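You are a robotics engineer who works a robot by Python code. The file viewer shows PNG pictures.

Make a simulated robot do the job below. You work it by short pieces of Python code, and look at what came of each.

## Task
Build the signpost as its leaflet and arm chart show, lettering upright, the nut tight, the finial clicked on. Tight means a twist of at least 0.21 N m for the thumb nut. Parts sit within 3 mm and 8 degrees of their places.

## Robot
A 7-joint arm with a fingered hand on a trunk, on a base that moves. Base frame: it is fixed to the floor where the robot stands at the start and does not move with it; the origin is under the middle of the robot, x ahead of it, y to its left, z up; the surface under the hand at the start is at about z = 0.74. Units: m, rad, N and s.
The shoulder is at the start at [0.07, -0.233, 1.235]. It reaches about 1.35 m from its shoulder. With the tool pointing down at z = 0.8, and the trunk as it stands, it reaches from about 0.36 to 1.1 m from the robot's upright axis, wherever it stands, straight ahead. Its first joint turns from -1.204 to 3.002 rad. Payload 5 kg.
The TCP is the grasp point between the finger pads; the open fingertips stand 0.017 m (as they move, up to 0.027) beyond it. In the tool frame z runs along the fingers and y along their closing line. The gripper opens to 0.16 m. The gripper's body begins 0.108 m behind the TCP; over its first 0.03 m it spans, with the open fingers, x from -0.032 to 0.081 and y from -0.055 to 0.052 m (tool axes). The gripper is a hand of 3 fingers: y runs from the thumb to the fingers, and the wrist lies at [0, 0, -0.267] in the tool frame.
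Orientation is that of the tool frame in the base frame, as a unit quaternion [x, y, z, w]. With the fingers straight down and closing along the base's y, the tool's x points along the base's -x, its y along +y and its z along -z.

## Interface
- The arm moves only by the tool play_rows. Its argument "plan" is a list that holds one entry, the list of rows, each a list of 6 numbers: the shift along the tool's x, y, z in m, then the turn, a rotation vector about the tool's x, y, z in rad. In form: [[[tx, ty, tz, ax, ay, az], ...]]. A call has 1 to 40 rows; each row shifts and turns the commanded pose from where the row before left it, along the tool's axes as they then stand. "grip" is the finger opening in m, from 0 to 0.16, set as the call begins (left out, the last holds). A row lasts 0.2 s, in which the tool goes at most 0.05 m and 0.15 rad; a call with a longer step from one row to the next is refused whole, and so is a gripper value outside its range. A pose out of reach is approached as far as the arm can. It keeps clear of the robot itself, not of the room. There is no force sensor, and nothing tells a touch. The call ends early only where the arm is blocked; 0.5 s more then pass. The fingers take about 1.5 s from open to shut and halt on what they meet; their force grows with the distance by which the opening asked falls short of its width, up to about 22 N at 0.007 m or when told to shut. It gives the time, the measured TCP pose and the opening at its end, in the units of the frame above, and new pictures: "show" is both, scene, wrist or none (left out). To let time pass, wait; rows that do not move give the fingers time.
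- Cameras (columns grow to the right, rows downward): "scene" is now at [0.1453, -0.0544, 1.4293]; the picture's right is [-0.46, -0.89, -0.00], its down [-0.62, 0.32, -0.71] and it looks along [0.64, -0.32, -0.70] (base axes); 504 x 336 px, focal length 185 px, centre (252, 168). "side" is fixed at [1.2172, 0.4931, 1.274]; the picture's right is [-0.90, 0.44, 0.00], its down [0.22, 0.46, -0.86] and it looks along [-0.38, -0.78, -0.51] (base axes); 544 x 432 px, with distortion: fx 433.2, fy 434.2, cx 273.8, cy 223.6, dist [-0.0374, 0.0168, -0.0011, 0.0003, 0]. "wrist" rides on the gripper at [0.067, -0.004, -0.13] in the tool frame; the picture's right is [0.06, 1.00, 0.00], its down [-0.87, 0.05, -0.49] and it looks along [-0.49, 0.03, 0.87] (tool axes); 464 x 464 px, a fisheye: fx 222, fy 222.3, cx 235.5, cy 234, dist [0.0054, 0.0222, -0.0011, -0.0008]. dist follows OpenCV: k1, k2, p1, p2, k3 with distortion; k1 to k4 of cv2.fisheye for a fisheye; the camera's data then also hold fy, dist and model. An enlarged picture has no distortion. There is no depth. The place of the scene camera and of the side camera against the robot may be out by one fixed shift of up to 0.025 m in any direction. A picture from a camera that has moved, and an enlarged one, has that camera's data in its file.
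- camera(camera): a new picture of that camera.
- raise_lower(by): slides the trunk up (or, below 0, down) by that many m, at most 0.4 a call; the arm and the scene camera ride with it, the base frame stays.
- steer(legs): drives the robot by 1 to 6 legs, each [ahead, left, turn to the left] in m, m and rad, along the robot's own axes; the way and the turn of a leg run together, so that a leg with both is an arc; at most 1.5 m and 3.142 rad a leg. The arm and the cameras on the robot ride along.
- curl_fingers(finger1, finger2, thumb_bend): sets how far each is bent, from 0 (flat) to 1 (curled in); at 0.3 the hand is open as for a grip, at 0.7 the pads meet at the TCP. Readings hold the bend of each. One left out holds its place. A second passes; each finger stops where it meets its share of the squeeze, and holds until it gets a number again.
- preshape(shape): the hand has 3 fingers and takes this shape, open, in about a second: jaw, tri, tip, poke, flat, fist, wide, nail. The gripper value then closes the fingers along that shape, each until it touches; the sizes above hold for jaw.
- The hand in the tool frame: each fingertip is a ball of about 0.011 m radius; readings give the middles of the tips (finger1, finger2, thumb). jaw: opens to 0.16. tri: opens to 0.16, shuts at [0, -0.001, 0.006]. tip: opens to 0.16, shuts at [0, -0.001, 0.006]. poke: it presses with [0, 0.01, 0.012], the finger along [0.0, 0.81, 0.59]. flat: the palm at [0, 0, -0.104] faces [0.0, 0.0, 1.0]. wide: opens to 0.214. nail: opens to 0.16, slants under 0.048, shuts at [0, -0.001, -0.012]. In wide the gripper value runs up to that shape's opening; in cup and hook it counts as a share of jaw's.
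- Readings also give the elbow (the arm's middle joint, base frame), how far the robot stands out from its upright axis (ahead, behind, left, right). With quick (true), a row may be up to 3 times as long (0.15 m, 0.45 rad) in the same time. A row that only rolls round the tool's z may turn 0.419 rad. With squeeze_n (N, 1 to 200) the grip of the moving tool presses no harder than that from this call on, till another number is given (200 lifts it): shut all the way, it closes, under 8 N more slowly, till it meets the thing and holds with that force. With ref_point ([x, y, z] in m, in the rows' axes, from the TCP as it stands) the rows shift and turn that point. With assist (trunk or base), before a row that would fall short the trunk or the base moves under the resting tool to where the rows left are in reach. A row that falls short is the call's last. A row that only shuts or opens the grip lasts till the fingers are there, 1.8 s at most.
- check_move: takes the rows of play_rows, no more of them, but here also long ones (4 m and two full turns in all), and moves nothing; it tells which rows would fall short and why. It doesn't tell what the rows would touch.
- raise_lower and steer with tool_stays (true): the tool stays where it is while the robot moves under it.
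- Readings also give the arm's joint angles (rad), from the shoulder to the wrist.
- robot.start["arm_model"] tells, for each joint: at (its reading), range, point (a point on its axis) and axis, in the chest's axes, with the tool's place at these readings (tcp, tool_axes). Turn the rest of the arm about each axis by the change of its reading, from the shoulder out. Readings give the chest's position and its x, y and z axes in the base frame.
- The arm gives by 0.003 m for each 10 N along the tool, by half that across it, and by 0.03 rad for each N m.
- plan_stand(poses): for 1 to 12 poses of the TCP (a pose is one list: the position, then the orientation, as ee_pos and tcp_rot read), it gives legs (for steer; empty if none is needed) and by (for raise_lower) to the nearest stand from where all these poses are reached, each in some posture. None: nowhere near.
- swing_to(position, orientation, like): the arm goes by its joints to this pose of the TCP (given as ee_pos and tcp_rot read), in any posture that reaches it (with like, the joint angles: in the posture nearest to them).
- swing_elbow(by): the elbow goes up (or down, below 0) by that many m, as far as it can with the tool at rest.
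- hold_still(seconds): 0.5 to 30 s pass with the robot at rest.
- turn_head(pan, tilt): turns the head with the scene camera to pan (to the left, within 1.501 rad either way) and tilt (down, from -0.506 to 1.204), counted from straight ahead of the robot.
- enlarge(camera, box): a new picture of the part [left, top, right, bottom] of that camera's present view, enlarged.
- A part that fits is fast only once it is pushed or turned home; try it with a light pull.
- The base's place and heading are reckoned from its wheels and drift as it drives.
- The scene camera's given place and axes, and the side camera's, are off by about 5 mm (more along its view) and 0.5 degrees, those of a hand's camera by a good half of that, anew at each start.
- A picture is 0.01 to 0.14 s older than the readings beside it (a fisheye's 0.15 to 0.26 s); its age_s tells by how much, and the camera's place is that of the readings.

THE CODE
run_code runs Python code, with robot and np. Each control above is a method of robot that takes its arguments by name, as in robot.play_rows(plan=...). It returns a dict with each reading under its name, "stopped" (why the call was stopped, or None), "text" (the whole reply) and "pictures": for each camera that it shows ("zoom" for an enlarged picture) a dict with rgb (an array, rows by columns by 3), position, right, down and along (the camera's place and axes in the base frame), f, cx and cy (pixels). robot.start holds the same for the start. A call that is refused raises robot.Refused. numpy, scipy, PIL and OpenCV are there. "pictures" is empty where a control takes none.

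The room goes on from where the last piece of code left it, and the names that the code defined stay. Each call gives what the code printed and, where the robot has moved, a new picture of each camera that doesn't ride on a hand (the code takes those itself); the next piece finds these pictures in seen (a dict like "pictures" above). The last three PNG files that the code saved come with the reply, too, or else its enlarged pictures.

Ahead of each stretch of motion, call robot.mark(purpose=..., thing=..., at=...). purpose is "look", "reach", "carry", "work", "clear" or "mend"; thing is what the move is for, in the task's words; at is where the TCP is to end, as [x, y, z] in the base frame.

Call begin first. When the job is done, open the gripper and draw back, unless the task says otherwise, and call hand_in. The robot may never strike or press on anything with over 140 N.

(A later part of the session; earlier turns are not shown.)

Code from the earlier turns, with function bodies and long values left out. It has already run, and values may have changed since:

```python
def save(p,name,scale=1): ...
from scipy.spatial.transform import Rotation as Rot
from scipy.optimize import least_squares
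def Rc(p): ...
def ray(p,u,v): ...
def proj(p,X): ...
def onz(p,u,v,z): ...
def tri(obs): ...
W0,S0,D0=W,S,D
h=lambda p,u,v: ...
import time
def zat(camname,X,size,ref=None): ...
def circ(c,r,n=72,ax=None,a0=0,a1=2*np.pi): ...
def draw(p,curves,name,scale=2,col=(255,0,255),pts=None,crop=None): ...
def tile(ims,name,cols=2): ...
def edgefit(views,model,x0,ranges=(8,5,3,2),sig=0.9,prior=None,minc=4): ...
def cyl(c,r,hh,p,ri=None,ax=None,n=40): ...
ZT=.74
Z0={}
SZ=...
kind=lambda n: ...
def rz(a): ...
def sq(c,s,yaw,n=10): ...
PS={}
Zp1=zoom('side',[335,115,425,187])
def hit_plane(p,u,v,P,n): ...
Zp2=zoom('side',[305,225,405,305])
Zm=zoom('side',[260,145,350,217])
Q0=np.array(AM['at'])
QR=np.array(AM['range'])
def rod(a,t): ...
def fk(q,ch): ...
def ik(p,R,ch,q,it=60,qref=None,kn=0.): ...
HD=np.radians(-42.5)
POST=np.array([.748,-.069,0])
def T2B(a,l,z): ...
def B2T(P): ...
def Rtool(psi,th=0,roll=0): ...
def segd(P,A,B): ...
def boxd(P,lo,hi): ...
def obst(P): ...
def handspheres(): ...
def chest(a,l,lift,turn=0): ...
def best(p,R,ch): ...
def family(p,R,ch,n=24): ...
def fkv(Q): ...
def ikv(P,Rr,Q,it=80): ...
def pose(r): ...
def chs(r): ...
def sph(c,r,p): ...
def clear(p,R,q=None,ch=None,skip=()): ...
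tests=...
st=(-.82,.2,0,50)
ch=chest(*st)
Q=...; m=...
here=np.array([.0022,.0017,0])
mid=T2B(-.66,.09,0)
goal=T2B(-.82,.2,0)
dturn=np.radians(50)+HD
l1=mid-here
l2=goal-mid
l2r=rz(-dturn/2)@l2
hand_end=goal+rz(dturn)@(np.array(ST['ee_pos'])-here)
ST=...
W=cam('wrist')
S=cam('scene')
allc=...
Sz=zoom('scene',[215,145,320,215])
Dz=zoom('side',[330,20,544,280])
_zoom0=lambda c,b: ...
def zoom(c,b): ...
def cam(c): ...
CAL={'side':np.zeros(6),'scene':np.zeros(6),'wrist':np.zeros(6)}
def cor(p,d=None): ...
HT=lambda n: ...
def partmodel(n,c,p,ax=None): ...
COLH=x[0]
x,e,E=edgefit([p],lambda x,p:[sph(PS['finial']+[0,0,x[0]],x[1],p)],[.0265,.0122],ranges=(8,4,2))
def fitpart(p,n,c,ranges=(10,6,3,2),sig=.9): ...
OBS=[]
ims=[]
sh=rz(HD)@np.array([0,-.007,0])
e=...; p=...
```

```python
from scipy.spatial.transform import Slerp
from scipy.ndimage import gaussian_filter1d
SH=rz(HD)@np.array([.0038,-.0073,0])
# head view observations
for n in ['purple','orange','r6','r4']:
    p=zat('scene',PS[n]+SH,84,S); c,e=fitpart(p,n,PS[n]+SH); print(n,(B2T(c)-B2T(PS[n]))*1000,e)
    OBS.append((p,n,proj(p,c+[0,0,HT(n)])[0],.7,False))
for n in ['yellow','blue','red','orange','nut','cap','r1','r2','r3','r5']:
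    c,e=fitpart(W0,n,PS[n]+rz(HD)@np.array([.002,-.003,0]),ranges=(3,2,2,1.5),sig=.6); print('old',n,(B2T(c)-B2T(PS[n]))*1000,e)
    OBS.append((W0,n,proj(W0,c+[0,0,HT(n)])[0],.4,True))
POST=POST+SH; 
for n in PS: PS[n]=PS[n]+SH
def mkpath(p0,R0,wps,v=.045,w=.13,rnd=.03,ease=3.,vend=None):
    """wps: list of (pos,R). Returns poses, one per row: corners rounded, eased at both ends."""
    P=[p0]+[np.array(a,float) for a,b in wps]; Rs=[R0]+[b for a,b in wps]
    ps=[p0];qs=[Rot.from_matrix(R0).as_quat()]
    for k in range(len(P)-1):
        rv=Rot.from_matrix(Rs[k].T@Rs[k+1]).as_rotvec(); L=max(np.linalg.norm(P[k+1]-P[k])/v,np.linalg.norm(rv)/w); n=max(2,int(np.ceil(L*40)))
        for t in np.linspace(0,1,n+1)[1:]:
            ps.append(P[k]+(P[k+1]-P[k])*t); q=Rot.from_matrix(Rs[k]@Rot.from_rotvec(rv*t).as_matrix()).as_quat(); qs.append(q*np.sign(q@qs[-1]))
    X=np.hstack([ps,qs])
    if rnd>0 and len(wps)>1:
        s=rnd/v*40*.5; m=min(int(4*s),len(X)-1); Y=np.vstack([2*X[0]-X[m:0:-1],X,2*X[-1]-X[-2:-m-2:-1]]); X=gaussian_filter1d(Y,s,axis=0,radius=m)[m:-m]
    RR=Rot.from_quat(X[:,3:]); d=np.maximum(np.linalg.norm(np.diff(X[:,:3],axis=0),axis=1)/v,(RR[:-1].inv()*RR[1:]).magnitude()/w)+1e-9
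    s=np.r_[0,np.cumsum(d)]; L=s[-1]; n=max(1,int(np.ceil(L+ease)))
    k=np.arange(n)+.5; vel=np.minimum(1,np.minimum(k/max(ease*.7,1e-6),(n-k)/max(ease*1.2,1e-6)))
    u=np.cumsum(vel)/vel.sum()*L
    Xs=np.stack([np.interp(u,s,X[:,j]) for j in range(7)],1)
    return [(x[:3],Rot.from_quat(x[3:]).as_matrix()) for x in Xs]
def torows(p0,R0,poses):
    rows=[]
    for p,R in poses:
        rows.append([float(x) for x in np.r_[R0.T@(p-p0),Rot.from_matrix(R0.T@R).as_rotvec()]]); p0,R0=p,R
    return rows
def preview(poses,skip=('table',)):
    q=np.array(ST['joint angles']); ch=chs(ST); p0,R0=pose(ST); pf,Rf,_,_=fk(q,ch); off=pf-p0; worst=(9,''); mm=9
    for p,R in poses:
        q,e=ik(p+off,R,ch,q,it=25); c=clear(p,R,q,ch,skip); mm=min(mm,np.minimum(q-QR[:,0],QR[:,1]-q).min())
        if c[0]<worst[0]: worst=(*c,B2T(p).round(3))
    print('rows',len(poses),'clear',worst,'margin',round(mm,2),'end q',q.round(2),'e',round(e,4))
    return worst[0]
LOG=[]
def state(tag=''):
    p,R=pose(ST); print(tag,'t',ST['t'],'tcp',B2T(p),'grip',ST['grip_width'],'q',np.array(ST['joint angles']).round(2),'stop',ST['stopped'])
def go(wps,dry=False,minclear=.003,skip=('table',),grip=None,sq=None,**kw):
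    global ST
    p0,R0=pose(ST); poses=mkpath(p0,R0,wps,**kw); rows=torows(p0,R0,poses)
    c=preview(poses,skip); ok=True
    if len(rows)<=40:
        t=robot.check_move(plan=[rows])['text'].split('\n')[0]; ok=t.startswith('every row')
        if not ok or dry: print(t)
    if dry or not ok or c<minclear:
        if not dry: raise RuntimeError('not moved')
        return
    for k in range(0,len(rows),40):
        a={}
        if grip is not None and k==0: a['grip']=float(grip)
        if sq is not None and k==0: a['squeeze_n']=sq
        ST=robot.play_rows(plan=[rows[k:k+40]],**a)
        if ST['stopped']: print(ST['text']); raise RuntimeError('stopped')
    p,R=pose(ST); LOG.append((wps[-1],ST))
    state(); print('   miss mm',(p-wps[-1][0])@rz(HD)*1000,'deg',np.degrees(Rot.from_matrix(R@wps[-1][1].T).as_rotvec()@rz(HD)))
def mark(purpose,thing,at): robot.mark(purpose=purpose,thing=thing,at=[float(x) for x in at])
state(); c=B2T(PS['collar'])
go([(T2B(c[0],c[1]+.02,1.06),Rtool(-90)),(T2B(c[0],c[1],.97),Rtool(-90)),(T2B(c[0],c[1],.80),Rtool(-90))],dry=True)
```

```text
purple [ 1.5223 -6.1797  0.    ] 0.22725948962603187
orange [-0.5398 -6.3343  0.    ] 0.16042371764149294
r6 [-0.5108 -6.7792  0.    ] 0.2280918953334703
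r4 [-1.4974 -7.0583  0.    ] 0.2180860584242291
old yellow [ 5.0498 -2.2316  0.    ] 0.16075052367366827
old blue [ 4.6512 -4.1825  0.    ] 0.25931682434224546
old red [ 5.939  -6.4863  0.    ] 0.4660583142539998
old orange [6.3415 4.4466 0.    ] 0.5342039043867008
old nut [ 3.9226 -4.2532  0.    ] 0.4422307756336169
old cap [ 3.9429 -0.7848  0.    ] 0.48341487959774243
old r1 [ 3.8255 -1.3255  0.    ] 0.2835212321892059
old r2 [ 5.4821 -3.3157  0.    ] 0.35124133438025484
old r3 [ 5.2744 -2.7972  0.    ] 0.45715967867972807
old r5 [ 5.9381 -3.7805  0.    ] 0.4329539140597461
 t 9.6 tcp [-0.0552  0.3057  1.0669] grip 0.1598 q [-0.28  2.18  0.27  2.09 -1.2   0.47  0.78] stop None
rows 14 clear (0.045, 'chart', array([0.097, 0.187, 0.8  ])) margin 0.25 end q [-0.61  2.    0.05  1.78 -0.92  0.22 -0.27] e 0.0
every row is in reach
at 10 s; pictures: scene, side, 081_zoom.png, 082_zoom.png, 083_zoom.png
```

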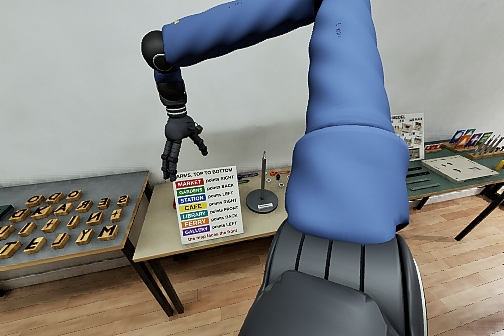

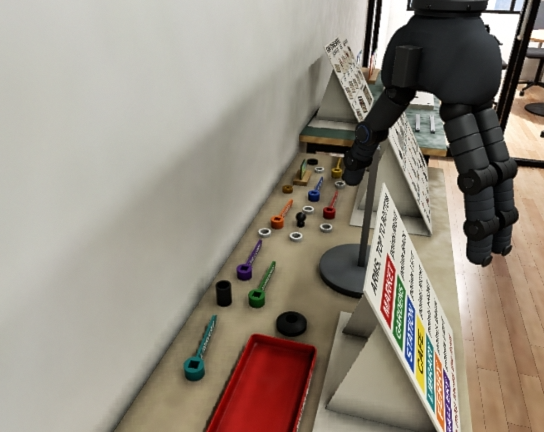

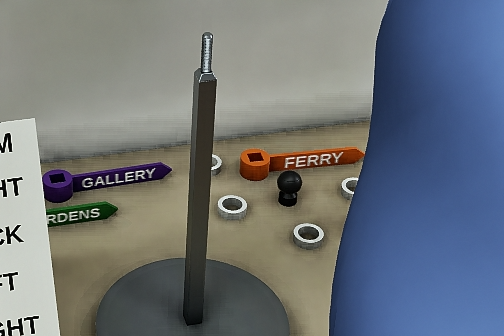

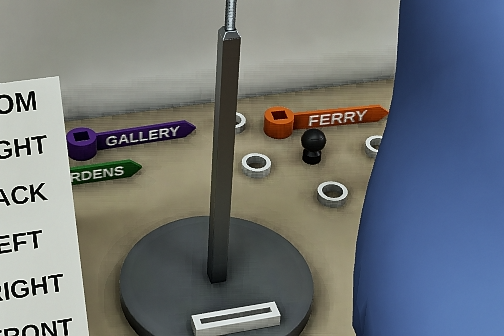

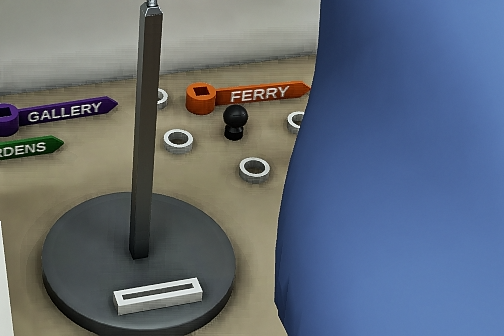

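```python
OBS=[o for o in OBS if not(o[4] and o[1] in('orange',))]
def survey(names,camname='wrist',size=78,show='a.png',add=True,sig=1.2,ranges=(14,8,5,3),sg=1.):
    ref=cor(cam(camname)); ims=[]; out={}
    for n in names:
        p=cor(zat(camname,PS[n]+[0,0,HT(n)/2],size,ref)); c,e=fitpart(p,n,PS[n],ranges=ranges,sig=sig); out[n]=c
        print('  ',n,((c-PS[n])@rz(HD)*1000)[:2],round(e,2))
        if add: OBS.append((p['raw'],n,proj(p,c+[0,0,HT(n)])[0],sg,False))
        u,v=proj(p,c+[0,0,HT(n)/2])[0]; ims.append(draw(p,partmodel(n,c,p),None,1,crop=(u-120,v-120,u+120,v+120)))
    if show: tile(ims,show,min(5,len(ims)))
    return out
mark('reach','collar (step 2)',T2B(c[0],c[1],.757))
go([(T2B(c[0]-.01,c[1]+.02,1.06),Rtool(-92)),(T2B(c[0],c[1],.97),Rtool(-90))],grip=.066)
print(ST['fingertips'])
W=cam('wrist'); draw(W,[circ(PS[n]+[0,0,HT(n)],SZ[kind(n)][0]) for n in PS],'b.png',1.5)
```

```text
rows 10 clear (0.094, 'chart', array([0.097, 0.187, 0.97 ])) margin 0.25 end q [-0.28  2.08 -0.02  1.81 -1.12  0.39 -0.3 ] e 0.0
 t 12.7 tcp [0.0956 0.1856 0.9728] grip 0.0655 q [-0.28  2.09 -0.04  1.82 -1.11  0.4  -0.3 ] stop None
   miss mm [-1.0453 -1.8182  2.8   ] deg [-0.1049  0.0461  0.1458]
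[[0.0153, 0.0438, 0.0076], [-0.0148, 0.044, 0.0067], [-0.0002, -0.044, 0.0037]]
at 13 s; pictures: scene, side, b.png
```

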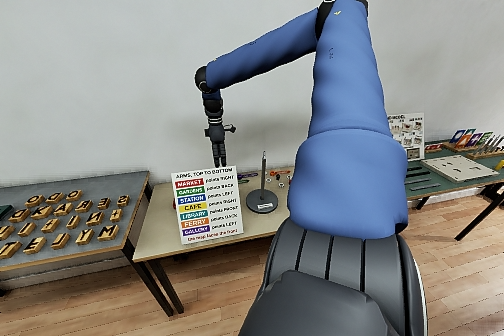

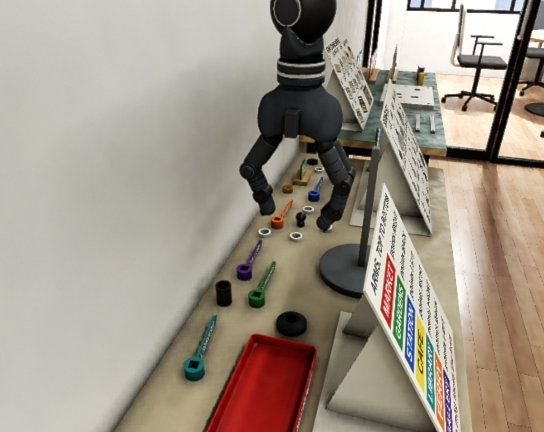

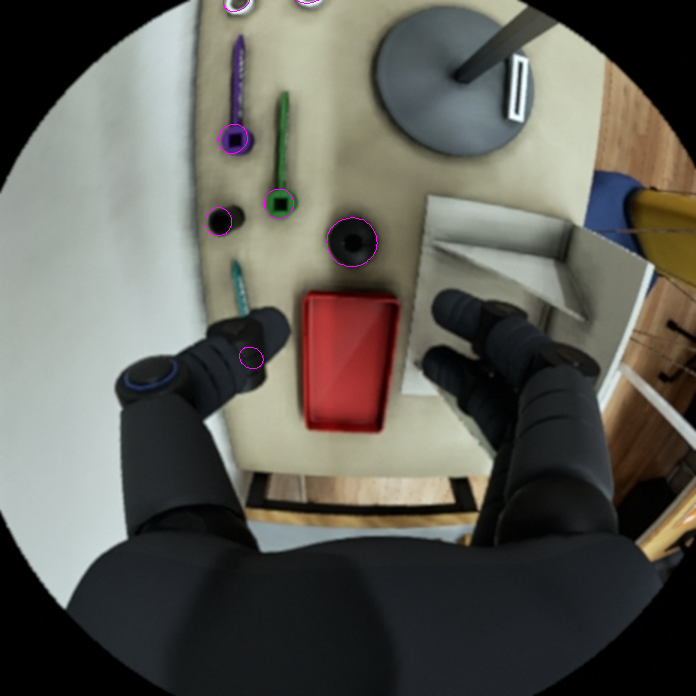

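```python
r=robot.camera(camera='wrist'); print([k for k in r], r['text'])
p0,R0=pose(ST); print('cam in tool',R0.T@(W['position']-p0), (R0.T@Rc(W)).round(4))
o=survey(['purple','green','sleeve','collar'])
Dh=zoom('side',[215,75,385,240]); 
dd=dict(Dh); dd['position']=Dh['position']+SH
cur=[sph(p0+R0@np.array(t),.011,dd) for t in ST['fingertips']]
for y in np.arange(-.08,.081,.02): cur.append(np.array([p0+R0@np.array([0,y,z]) for z in (-.16,.02)]))
for z in np.arange(-.16,.021,.02): cur.append(np.array([p0+R0@np.array([0,y,z]) for y in (-.08,.08)]))
draw(dd,cur,'b.png',2)
```

```text
['stopped', 'text', 'taken', 'pictures'] taken
cam in tool [ 0.0647 -0.0045 -0.1302] [[ 0.0605 -0.8698 -0.4896]
 [ 0.9982  0.0517  0.0316]
 [-0.0022 -0.4907  0.8713]]
   purple [-2.596   1.6172] 0.26
   green [-2.0464  0.897 ] 0.26
   sleeve [-2.5623  1.0616] 0.69
   collar [-1.169   0.1356] 0.61
at 13 s; pictures: a.png, b.png
```

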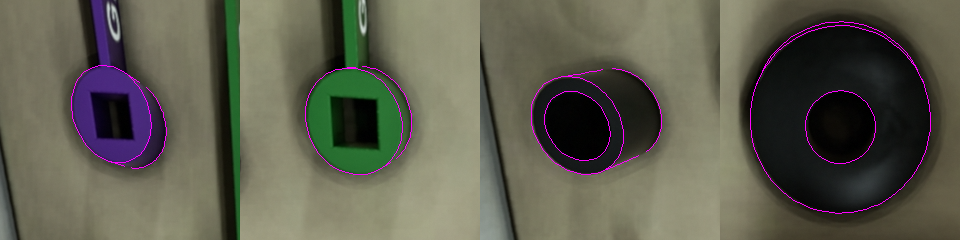

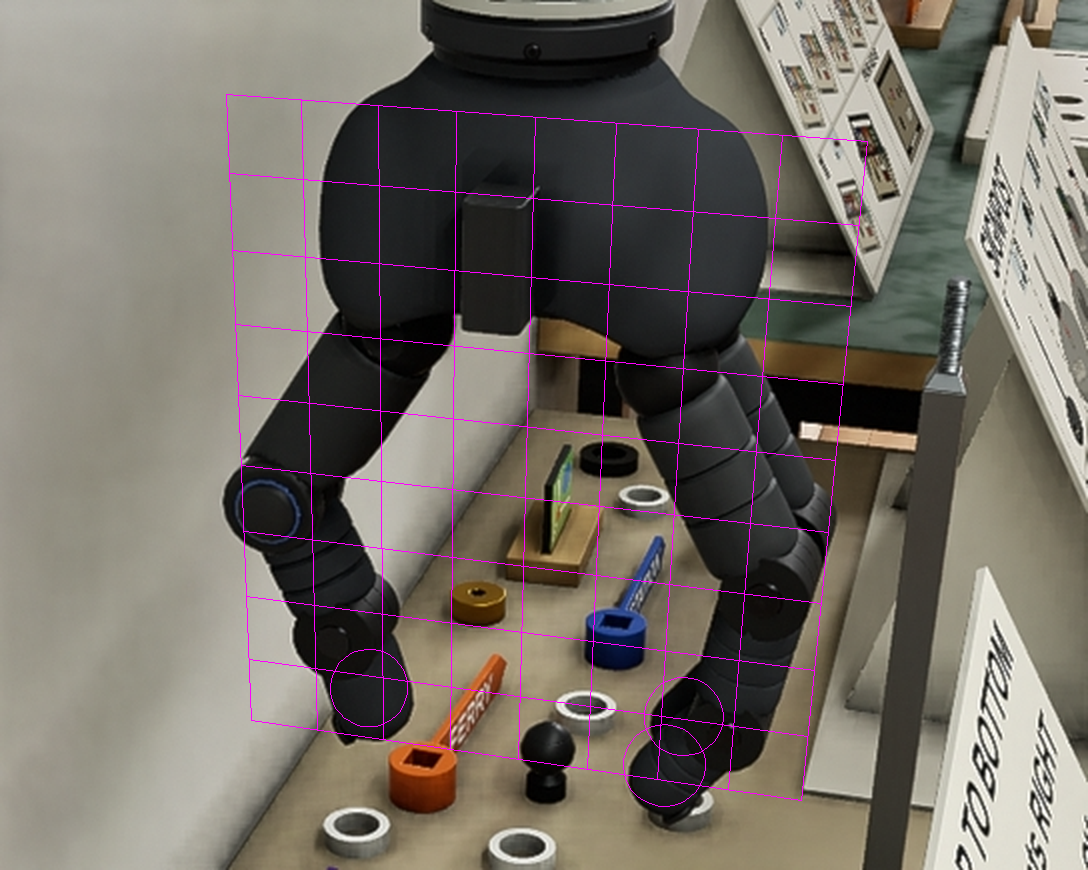

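```python
Wz=zoom('wrist',[120,285,200,365]); save(Wz,'a.png',2)
Wy=zoom('wrist',[105,90,183,168]); save(Wy,'b.png',2)
Sy=zoom('scene',[100,160,184,216]); save(Sy,'c.png',2)
print(Wz['position'],W['position'])
```

```text
[ 0.9018 -0.0554  1.1031] [ 0.9018 -0.0554  1.1031]
at 13 s; pictures: a.png, b.png, c.png
```

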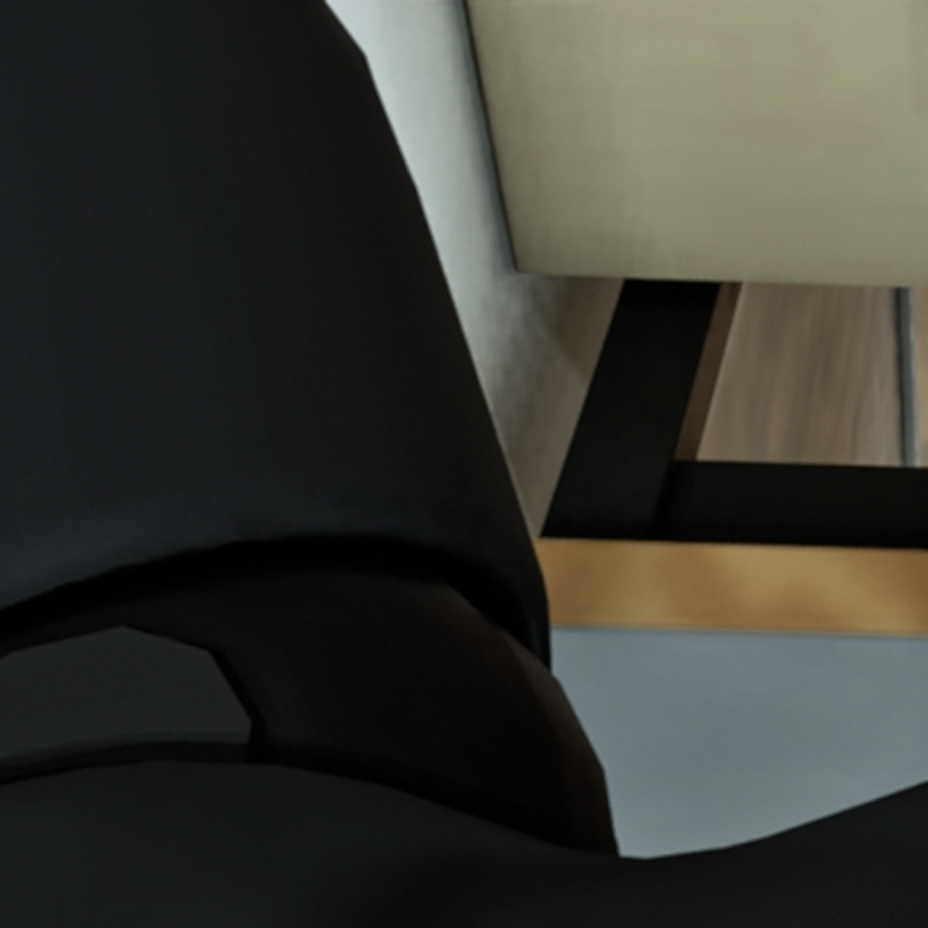

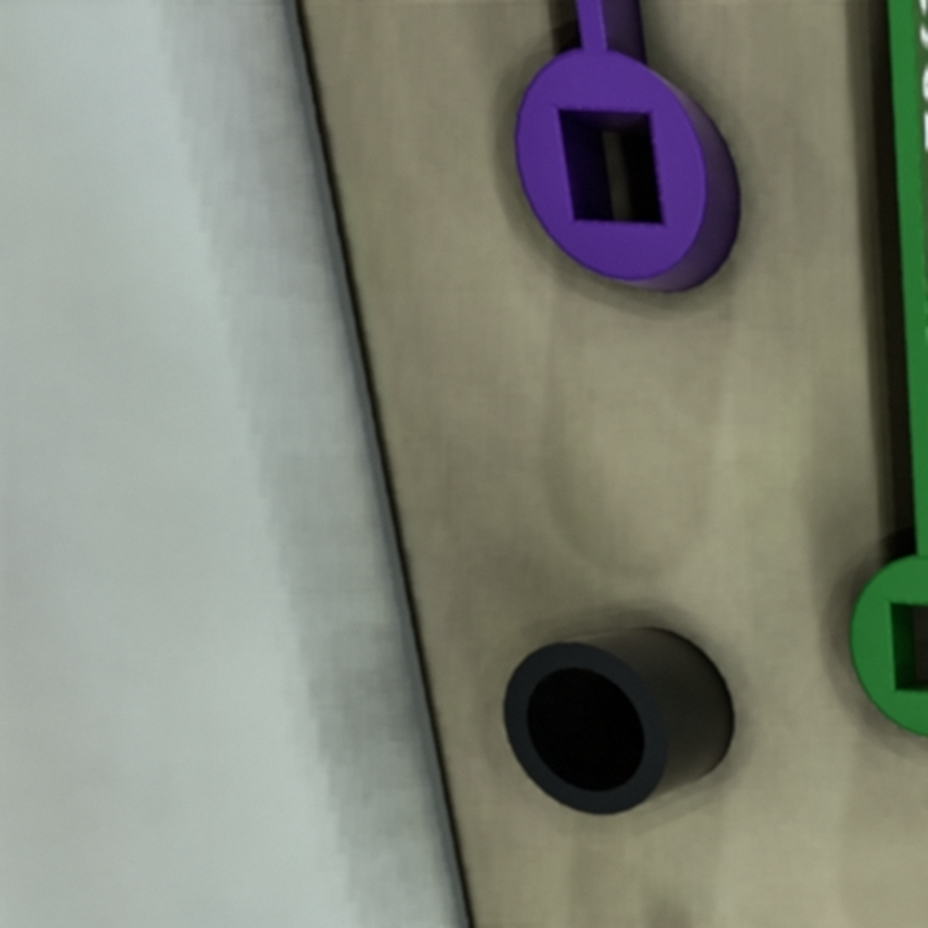

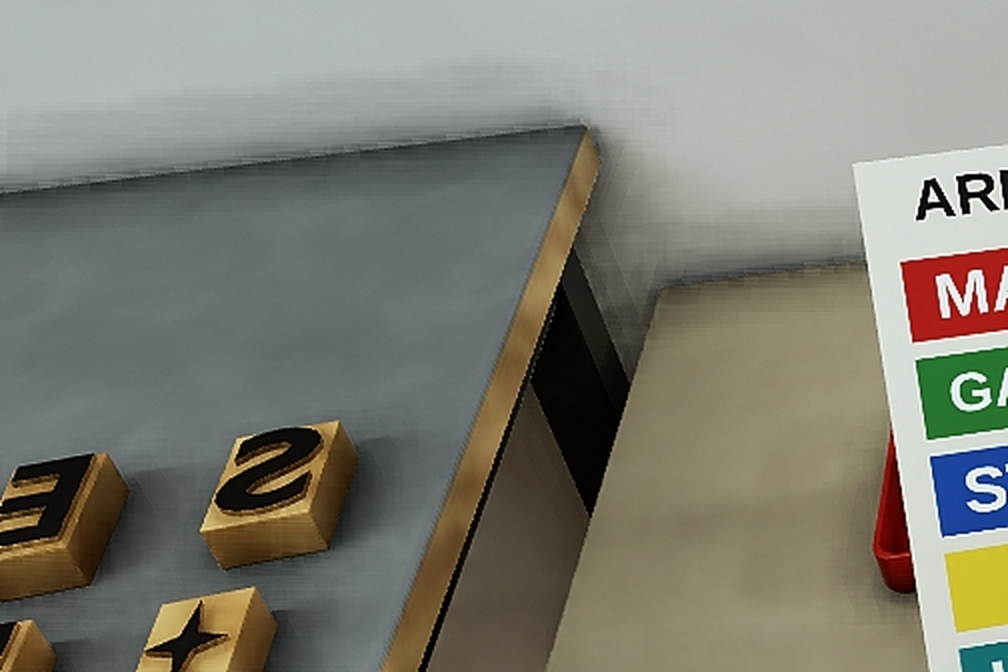

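```python
print('table edge',B2T(onz(*h(Wy,303,0),ZT)),B2T(onz(*h(Wy,473,927),ZT)),B2T(onz(*h(Wz,518,272),ZT)))
for u in (895,905,915): print('skirt',u,B2T(onz(*h(Wz,u,380),0)),B2T(onz(*h(Wz,u,380),.08)))
def now():
    """TCP pose from the wrist camera's present place"""
    w=cam('wrist'); R=Rc(w)@RCT.T; return np.array(w['position'])-R@PCT,R
RCT=R0.T@Rc(W); PCT=np.array([.067,-.004,-.13])
print(B2T(now()[0]),B2T(pose(ST)[0]))
c=B2T(PS['collar'])
go([(T2B(c[0]-.001,c[1],.80),Rtool(-90))])
print(B2T(now()[0]),B2T(pose(ST)[0]))
o=survey(['collar'],size=100)
W=cam('wrist'); draw(W,[circ(PS[n]+[0,0,HT(n)],SZ[kind(n)][0]) for n in PS],'b.png',1.5)
```

```text
table edge [0.2748 0.0584 0.74  ] [0.2745 0.2092 0.74  ] [0.2718 0.5684 0.74  ]
skirt 895 [0.2968 1.6041 0.    ] [0.2826 1.4966 0.08  ]
skirt 905 [0.2878 1.6036 0.    ] [0.2742 1.4961 0.08  ]
skirt 915 [0.2787 1.603  0.    ] [0.2658 1.4956 0.08  ]
[0.0961 0.188  0.973 ] [0.0956 0.1856 0.9728]
rows 7 clear (0.044, 'chart', array([0.096, 0.187, 0.8  ])) margin 0.36 end q [-0.61  2.    0.05  1.78 -0.92  0.23 -0.27] e 0.0
 t 14.6 tcp [0.0957 0.1913 0.8004] grip 0.0655 q [-0.61  2.01  0.05  1.79 -0.92  0.22 -0.25] stop None
   miss mm [0.0602 3.8395 0.4   ] deg [-0.1511 -0.0588 -0.32  ]
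[0.0943 0.1911 0.8001] [0.0957 0.1913 0.8004]
   collar [-1.3694 -1.3293] 1.06
at 15 s; pictures: scene, side, a.png, b.png
```

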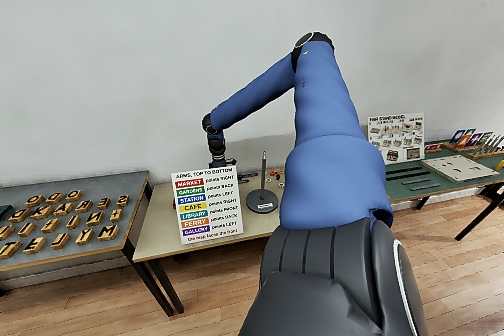

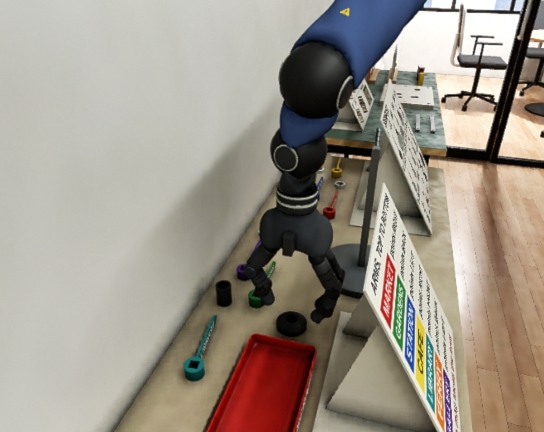

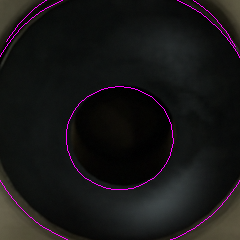

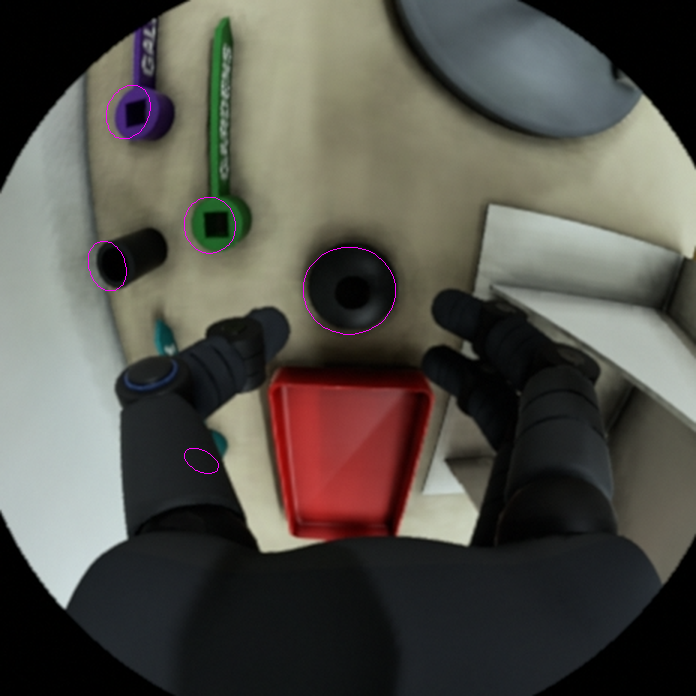

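```python
OBS.pop()
def survey(names,camname='wrist',size=78,show='a.png',add=True,sig=1.2,ranges=(14,8,5,3),sg=1.,dz=0):
    ref=cor(cam(camname)); ims=[]; out={}
    for n in names:
        c0=PS[n]+[0,0,dz]; p=cor(zat(camname,c0+[0,0,HT(n)/2],size,ref)); c,e=fitpart(p,n,c0,ranges=ranges,sig=sig); out[n]=c
        print('  ',n,((c-PS[n])@rz(HD)*1000)[:2],round(e,2))
        if add: OBS.append((p['raw'],n,proj(p,c+[0,0,HT(n)])[0],sg,False))
        q=np.vstack([proj(p,k) for k in partmodel(n,c,p)]); u,v=(q.min(0)+q.max(0))/2; w=max(60,(q.max(0)-q.min(0)).max()*.65)
        ims.append(draw(p,partmodel(n,c,p),None,120/w,crop=tuple(np.array([u-w,v-w,u+w,v+w])*120/w)))
    if show: tile(ims,show,min(5,len(ims)))
    return out
o=survey(['collar','green','purple','sleeve'],size=100,dz=-.005,ranges=(20,12,6,3))
NAMES=list(PS)
def bundle(verbose=True):
    global ZT
    names=sorted({o[1] for o in OBS}); X0=np.r_[CAL['side'],CAL['scene'],CAL['wrist'],0,0,0,ZT,np.ravel([PS[n][:2] for n in names])]
    X0[18:20]=SH[:2]; pre=[(o[0],Rc(o[0])) for o in OBS]
    def res(x):
        cal={'side':x[:6],'scene':x[6:12],'wrist':x[12:18]}; P={n:np.r_[x[22+2*i:24+2*i],x[21]+HT(n)] for i,n in enumerate(names)}; r=[]
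        for p,n,uv,sg,old in OBS:
            X=P[n]
            if old: X=POST+rz(-x[20])@(X-POST-np.r_[x[18:20],0])
            q=cor(p,cal[p['cam']]); dist=np.linalg.norm(X-q['position'])
            s=np.hypot(sg*.5,(.0002 if p['cam']=='wrist' else .00005)/dist*p['f'])
            r.append((proj(q,X)[0]-uv)/s)
        r.append(x[:6]/[.015,.015,.015,.01,.01,.01]); r.append(x[6:12]/[.015,.015,.015,.01,.01,.01]); r.append(x[12:18]/[.002,.002,.002,.004,.004,.004]); r.append(x[18:21]/[.02,.02,.02])
        return np.concatenate(r)
    sol=least_squares(res,X0,loss='soft_l1',x_scale=1e-3,max_nfev=30); x=sol.x
    sd=np.sqrt(np.diag(np.linalg.inv(sol.jac.T@sol.jac)))
    CAL['side'],CAL['scene'],CAL['wrist']=x[:6],x[6:12],x[12:18]; ZT=x[21]
    for i,n in enumerate(names):
        if n not in GONE: PS[n]=np.r_[x[22+2*i:24+2*i],ZT]
    if verbose:
        for k,i in (('side',0),('scene',6),('wrist',12)): print(k,(x[i:i+6]*1000).round(1),(sd[i:i+6]*1000).round(1))
        print('old',x[18:21],'ZT',ZT,sd[21],'rms',np.sqrt(np.mean(sol.fun**2)))
        r=sol.fun[:2*len(OBS)].reshape(-1,2); print([(o[0]['cam'],o[1],a.round(1)) for o,a in zip(OBS,r) if np.abs(a).max()>2.5])
GONE=set()
bundle()
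for n in PS: print(n,B2T(PS[n]))
```

```text
collar [-1.9643 -0.3363] 0.48
   green [-2.0835  0.4048] 0.25
   purple [-2.1435  0.3586] 0.31
   sleeve [-1.9911  0.733 ] 0.28
side [ 0.4 -3.3  4.5 -1.5 -1.4 -1.9] [2.4 3.  2.7 1.2 4.1 2.5]
scene [-0.1 -0.   1.1 -0.1  0.  -0.8] [7.9 7.7 5.7 6.4 6.8 6.5]
wrist [-2.7  0.8 -2.2  1.9  8.3  2. ] [1.7 1.8 2.9 1.3 2.4 3.6]
old [-0.0042 -0.0049  0.    ] ZT 0.7371520055773242 0.0030721499989830926 rms 1.2177269305340324
[('wrist', 'green', array([ 3.1, -0.9])), ('wrist', 'r4', array([3.2, 0.1])), ('scene', 'purple', array([1.8, 3.4])), ('wrist', 'r3', array([-1.5, -3.4])), ('wrist', 'r5', array([ 0. , -4.4])), ('wrist', 'collar', array([2.5, 4.6])), ('wrist', 'sleeve', array([-2.7,  0.9]))]
r1 [ 0.1832 -0.48    0.7372]
r2 [ 0.1052 -0.3941  0.7372]
r3 [ 0.1587 -0.2208  0.7372]
r4 [ 0.0981 -0.1475  0.7372]
r5 [ 0.2315 -0.0841  0.7372]
r6 [ 0.1569 -0.0881  0.7372]
cap [ 0.2161 -0.5369  0.7372]
nut [ 0.2396 -0.3193  0.7372]
yellow [ 0.1265 -0.4606  0.7372]
blue [ 0.1597 -0.2927  0.7372]
red [ 0.1033 -0.2127  0.7372]
orange [ 0.2146 -0.1305  0.7372]
purple [0.222  0.0786 0.7372]
green [0.1724 0.1476 0.7372]
teal [0.2113 0.3318 0.7372]
sleeve [0.2311 0.1631 0.7372]
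collar [0.0952 0.1875 0.7372]
finial [ 0.1609 -0.1489  0.7372]
at 15 s; pictures: a.png
```

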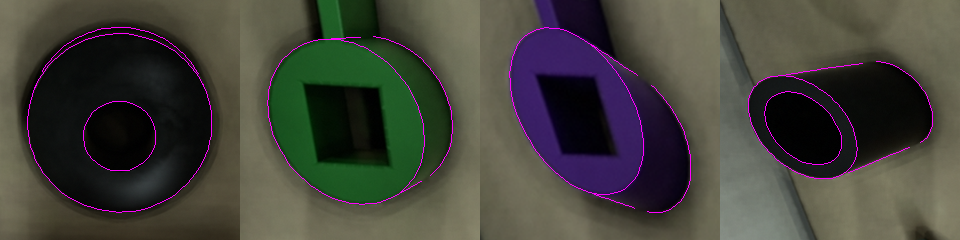

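```python
p0,R0=now(); tips=[p0+R0@np.array(t) for t in ST['fingertips']]; print(ST['fingertips'])
Df=cor(zat('side',np.mean(tips,0),110,cor(D0))); draw(Df,[sph(t,.011,Df) for t in tips],'a.png',2)
Wf=cor(zoom('wrist',[125,170,205,250])); i1=draw(Wf,[sph(t,.011,Wf) for t in tips],None,1.3)
Wg=cor(zoom('wrist',[265,180,355,270])); i2=draw(Wg,[sph(t,.011,Wg) for t in tips],None,1.3); tile([i1,i2],'b.png')
```

```text
[[0.0147, 0.0437, 0.0062], [-0.0153, 0.0429, 0.0067], [-0.0002, -0.044, 0.0037]]
at 15 s; pictures: a.png, b.png
```

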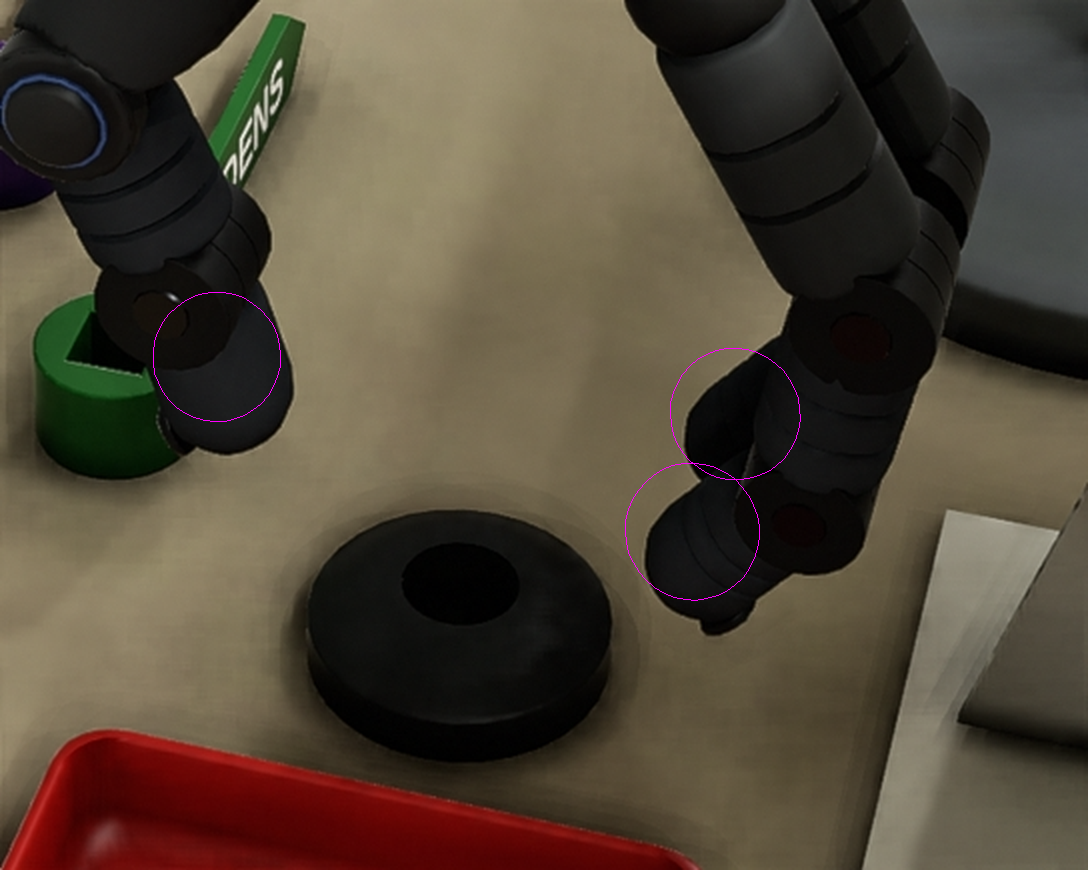

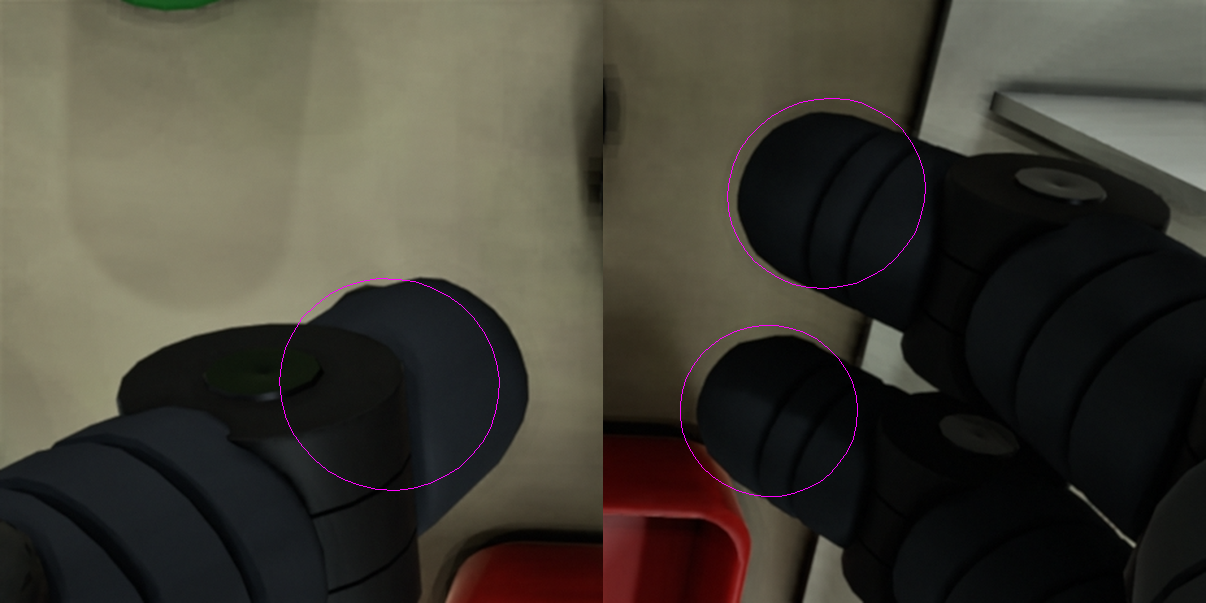

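```python
def fitarc(p,u,v,r,a0,a1):
    t=np.radians(np.linspace(a0,a1,40))
    def m(x,p):
        o=np.array(p['position']); R=Rc(p); U=x[0]*1e3+x[2]*1e3*np.cos(t); V=x[1]*1e3+x[2]*1e3*np.sin(t)
        return [o+np.stack([(U-p['cx'])/p['f'],(V-p['cy'])/p['f'],np.ones_like(U)],1)@R.T]
    x,e,E=edgefit([p],m,np.array([u,v,r])/1e3,ranges=(5,3,2)); return x*1e3,e
A={}
A['s2']=fitarc(Df,231/2,392/2,31,-10,115); A['s1']=fitarc(Df,707/2,556/2,31,110,230); A['s0']=fitarc(Df,747/2,437/2,30,140,230)
A['w2']=fitarc(Wf,423/1.3,383/1.3,80,-90,35); A['w0']=fitarc(Wg,227/1.3,200/1.3,68,115,280); A['w1']=fitarc(Wg,174/1.3,414/1.3,60,120,280)
for k,v in A.items(): print(k,v)
for i in range(3):
    X,e=tri([(Df,*A['s%d'%i][0][:2]),(Wf if i==2 else Wg,*A['w%d'%i][0][:2])]); print(i,R0.T@(X-p0)*1000,e,np.array(ST['fingertips'][i])*1000, 'radius',A['w%d'%i][0][2]/Wg['f']*np.linalg.norm(X-Wg['position'])*1000,A['s%d'%i][0][2]/Df['f']*np.linalg.norm(X-Df['position'])*1000)
```

```text
s2 (array([112.4527, 192.85  ,  33.6678]), 0.19327016526050902)
s1 (array([353.9525, 278.2305,  31.9911]), 0.15966924941307165)
s0 (array([372.1478, 218.8162,  30.3499]), 0.17014078265447807)
w2 (array([319.6002, 298.6856,  85.3815]), 0.40369048033312505)
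w0 (array([170.7299, 153.0297,  66.6874]), 0.33172983900120645)
w1 (array([131.4152, 317.6333,  59.1982]), 0.4568642606056434)
0 [12.8793 45.5716  9.6286] [0.4, 0.4] [14.7 43.7  6.2] radius 10.945966100329018 10.545875124720002
1 [-17.334   45.5838   9.84  ] [0.6, 0.6] [-15.3  42.9   6.7] radius 10.487251150513929 10.784419545928627
2 [ -2.425  -42.1679   7.7922] [0.4, 0.4] [ -0.2 -44.    3.7] radius 13.98553951183912 11.746176741368906
at 15 s; pictures: none, as the robot has not moved
```

```python
TIPM=np.array([[.015,.0438,.0069],[-.015,.0435,.0067],[0,-.044,.0037]])
FIX=[]
for i in range(3):
    X=p0+R0@TIPM[i]; FIX.append((Df['raw'],X,A['s%d'%i][0][:2],.0005)); FIX.append(((Wf if i==2 else Wg)['raw'],X,A['w%d'%i][0][:2],.0005))
VO={}
def vid(p): return tuple(np.round(p['position'],4))
def bundle(verbose=True):
    global ZT
    names=sorted({o[1] for o in OBS}); vs=sorted({vid(o[0]) for o in OBS if o[0]['cam']=='wrist'}); vi={v:i for i,v in enumerate(vs)}; k0=22+2*len(names)
    X0=np.r_[CAL['side'],CAL['scene'],CAL['wrist'],-.004,-.005,0,ZT,np.ravel([PS[n][:2] for n in names]),np.zeros(6*len(vs))]
    def res(x):
        cal={'side':x[:6],'scene':x[6:12],'wrist':x[12:18]}; P={n:np.r_[x[22+2*i:24+2*i],x[21]+HT(n)] for i,n in enumerate(names)}; r=[]
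        for p,n,uv,sg,old in OBS:
            X=P[n]; d=cal[p['cam']]
            if old: X=POST+rz(-x[20])@(X-POST-np.r_[x[18:20],0])
            if p['cam']=='wrist': i=k0+6*vi[vid(p)]; d=d+x[i:i+6]
            q=cor(p,d); dist=np.linalg.norm(X-q['position'])
            r.append((proj(q,X)[0]-uv)/np.hypot(sg*.5,.0001/dist*p['f']))
        for p,X,uv,s in FIX:
            q=cor(p,cal[p['cam']]); r.append((proj(q,X)[0]-uv)/(s/np.linalg.norm(X-q['position'])*p['f']))
        r.append(x[:6]/[.015,.015,.015,.01,.01,.01]); r.append(x[6:12]/[.015,.015,.015,.01,.01,.01]); r.append(x[12:18]/[.002,.002,.002,.004,.004,.004]); r.append(x[18:21]/[.02,.02,.02])
        r.append((x[k0:].reshape(-1,6)/[.0006,.0006,.0006,.0012,.0012,.0012]).ravel())
        return np.concatenate(r)
    sol=least_squares(res,X0,loss='soft_l1',f_scale=2,x_scale=1e-3,max_nfev=20); x=sol.x
    sd=np.sqrt(np.diag(np.linalg.inv(sol.jac.T@sol.jac)))
    CAL['side'],CAL['scene'],CAL['wrist']=x[:6],x[6:12],x[12:18]; ZT=x[21]
    for i,n in enumerate(names):
        if n not in GONE: PS[n]=np.r_[x[22+2*i:24+2*i],ZT]
    if verbose:
        for k,i in (('side',0),('scene',6),('wrist',12)): print(k,(x[i:i+6]*1000).round(1),(sd[i:i+6]*1000).round(1))
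        print('old',x[18:21],'ZT',round(ZT,4),round(sd[21],4),'rms',np.sqrt(np.mean(sol.fun**2)).round(2)); print((x[k0:].reshape(-1,6)*1000).round(1))
        r=sol.fun[:2*len(OBS)].reshape(-1,2); print([(o[0]['cam'],o[1],a.round(1)) for o,a in zip(OBS,r) if np.abs(a).max()>2.5], sol.fun[2*len(OBS):2*len(OBS)+2*len(FIX)].round(1))
bundle()
for n in ['collar','sleeve','purple','nut']: print(n,B2T(PS[n]))
print(B2T(now()[0]))
```

```text
side [-4.4 -7.5  6.  -1.9  2.7 -4.7] [2.1 1.  1.9 1.  3.  1.9]
scene [-0.6 -4.1  4.8 -1.3  2.6 -6.4] [7.1 6.2 3.1 5.5 6.2 2.9]
wrist [-3.4  0.  -5.8  0.8  4.8  1.6] [0.5 0.4 0.7 1.8 2.3 2.5]
old [-0.005  -0.0056  0.0027] ZT 0.7397 0.0006 rms 0.64
[[-0.   0.  -0.1  0.6 -0.2 -0.1]
 [ 0.3  0.2  0.4 -1.   1.3  0.1]
 [-0.1  0.2 -0.6 -0.2 -0.3  0.4]
 [-0.1 -0.6  0.   0.7 -0.  -0.1]]
[] [ 0.2  1.2 -0.  -0.2 -0.7  0.2  0.2 -0.2  0.2 -2.2 -0.6  0.5]
collar [0.0974 0.1846 0.7397]
sleeve [0.2332 0.1607 0.7397]
purple [0.2239 0.0758 0.7397]
nut [ 0.2408 -0.3226  0.7397]
[0.0943 0.1911 0.8001]
at 15 s; pictures: none, as the robot has not moved
```

```python
def settle(t=.7):
    time.sleep(t); return now()
def go(wps,dry=False,minclear=.003,skip=('table',),grip=None,sq=None,check=True,**kw):
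    global ST
    p0,R0=now(); poses=mkpath(p0,R0,wps,**kw); rows=torows(p0,R0,poses)
    c=preview(poses,skip); ok=True
    if len(rows)<=40 and check:
        t=robot.check_move(plan=[rows])['text']; ok=t.startswith('every row')
        if not ok: print(t)
    if dry or not ok or c<minclear:
        if not dry: raise RuntimeError('not moved')
        return
    for k in range(0,len(rows),40):
        a={}
        if grip is not None and k==0: a['grip']=float(grip)
        if sq is not None and k==0: a['squeeze_n']=sq
        ST=robot.play_rows(plan=[rows[k:k+40]],**a)
        if ST['stopped']: print(ST['text']); raise RuntimeError('stopped')
    p,R=settle(); LOG.append((wps[-1],ST,p,R))
    print('t',ST['t'],'tcp',B2T(p),'grip',ST['grip_width'],'q',np.array(ST['joint angles']).round(2),'miss mm',((p-wps[-1][0])@rz(HD)*1000).round(1),'deg',np.degrees(Rot.from_matrix(R@wps[-1][1].T).as_rotvec()@rz(HD)).round(2))
def grip(wd,sq=None):
    global ST
    a={} if sq is None else {'squeeze_n':sq}
    ST=robot.play_rows(plan=[[[0.]*6]],grip=float(wd),**a); p,R=settle(.4)
    print('t',ST['t'],'grip',ST['grip_width'],'bend',ST['bend'],'tips',np.round(np.array(ST['fingertips'])*1000,1).tolist(),'tcp',B2T(p),ST['stopped'])
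def look(X,size=80,wsize=130,cams=('side','wrist'),curves=None,name='a.png',sc=1.15):
    ims=[];out={}
    for cn in cams:
        p=cor(zat(cn,X,{'side':size,'wrist':wsize,'scene':84}[cn],cor(cam(cn)))); out[cn]=p
        ims.append(draw(p,curves(p) if curves else [],None,sc))
    tile(ims,name,len(ims)); return out
Rg=Rtool(-90,0,-2.5); pg=PS['collar']+rz(HD)@np.array([.002,0,0]); pg[2]=.758
go([(pg+[0,0,.015],Rg),(pg,Rg)],v=.02,ease=2.5,rnd=.01)
V=look(PS['collar']+[0,0,.012],size=100,wsize=170,curves=lambda p:partmodel('collar',PS['collar'],p)); print(ST['fingertips'])
```

```text
rows 5 clear (0.043, 'chart', array([0.095, 0.19 , 0.796])) margin 0.42 end q [-0.73  2.01  0.09  1.72 -0.86  0.26 -0.28] e 0.0
t 16.1 tcp [0.1009 0.1847 0.7593] grip 0.0652 q [-0.72  2.    0.08  1.72 -0.86  0.26 -0.28] miss mm [1.5 0.  1.3] deg [ 0.29 -0.24  0.24]
[[0.0147, 0.0437, 0.0062], [-0.0153, 0.0429, 0.0067], [-0.0002, -0.044, 0.0037]]
at 16 s; pictures: scene, side, a.png
```

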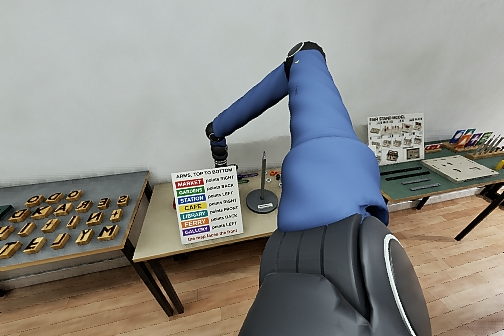

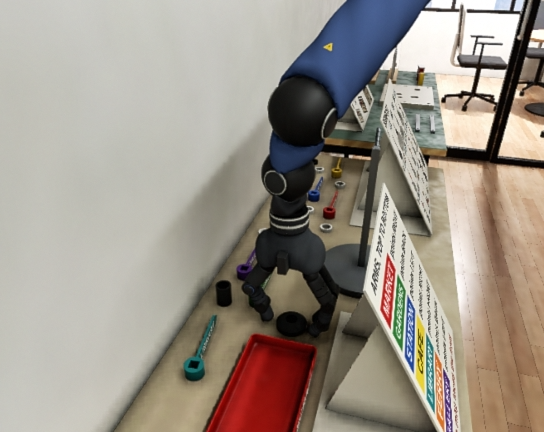

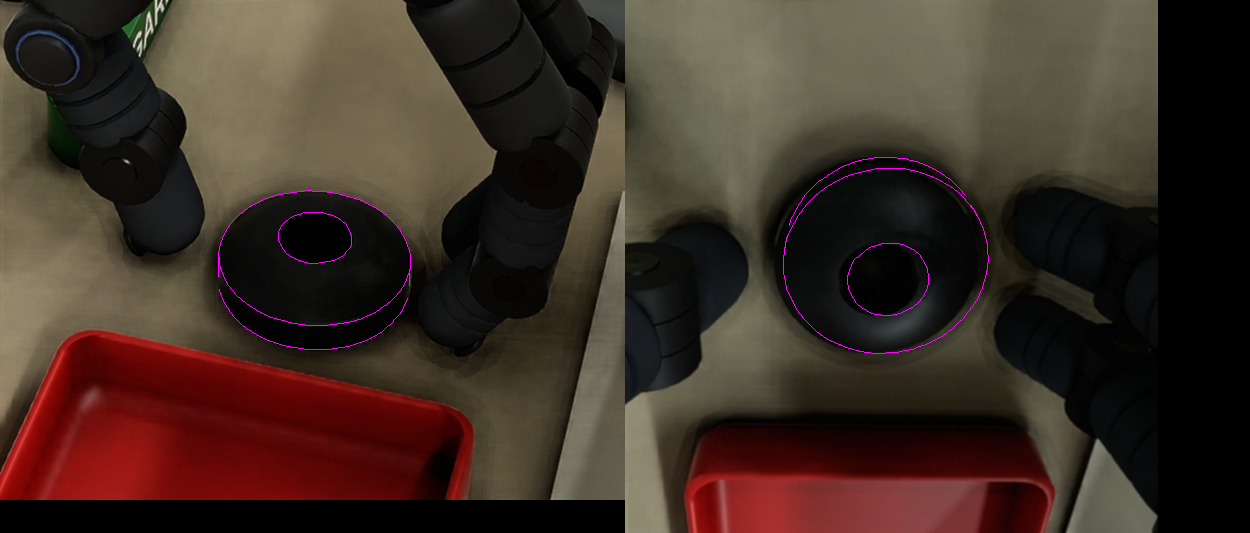

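```python
CMD=[pg+rz(HD)@np.array([.0012,-.0002,.0002]),Rot.from_rotvec(rz(HD)@np.radians([.1,-.15,.1])).as_matrix()@Rg]
def send(rows,**a):
    global ST
    ST=robot.play_rows(plan=[rows],**a)
    if ST['stopped']: print(ST['text']); raise RuntimeError('stopped')
    for r in rows: CMD[0]=CMD[0]+CMD[1]@np.array(r[:3]); CMD[1]=CMD[1]@Rot.from_rotvec(r[3:]).as_matrix()
def report(t=.7):
    p,R=settle(t); LOG.append((CMD[0].copy(),CMD[1].copy(),ST,p,R))
    print('t',ST['t'],'cmd',B2T(CMD[0]),'grip',ST['grip_width'],'q',np.array(ST['joint angles']).round(2),'read-cmd',((p-CMD[0])@rz(HD)*1000).round(1),((pose(ST)[0]-CMD[0])@rz(HD)*1000).round(1),'deg',np.degrees(Rot.from_matrix(R@CMD[1].T).as_rotvec()@rz(HD)).round(2))
def go(wps,dry=False,minclear=.003,skip=('table',),grip=None,sq=None,check=True,**kw):
    p0,R0=CMD; poses=mkpath(p0,R0,wps,**kw); rows=torows(p0,R0,poses)
    c=preview(poses,skip); ok=True
    if len(rows)<=40 and check:
        t=robot.check_move(plan=[rows])['text']; ok=t.startswith('every row')
        if not ok: print(t)
    if dry or not ok or c<minclear:
        if not dry: raise RuntimeError('not moved')
        return
    for k in range(0,len(rows),40):
        a={}
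        if grip is not None and k==0: a['grip']=float(grip)
        if sq is not None and k==0: a['squeeze_n']=sq
        send(rows[k:k+40],**a)
    report()
mark('reach','collar (step 2)',CMD[0])
grip(0,sq=10)
V=look(PS['collar']+[0,0,.012],size=100,wsize=170,curves=lambda p:partmodel('collar',PS['collar'],p))
```

```text
t 18.0 grip 0.0432 bend [0.61, 0.61, 0.57] tips [[14.5, 28.0, 5.8], [-14.7, 28.0, 6.3], [-0.6, -36.9, 5.3]] tcp [0.1009 0.1844 0.7592] None
at 18 s; pictures: scene, side, a.png
```

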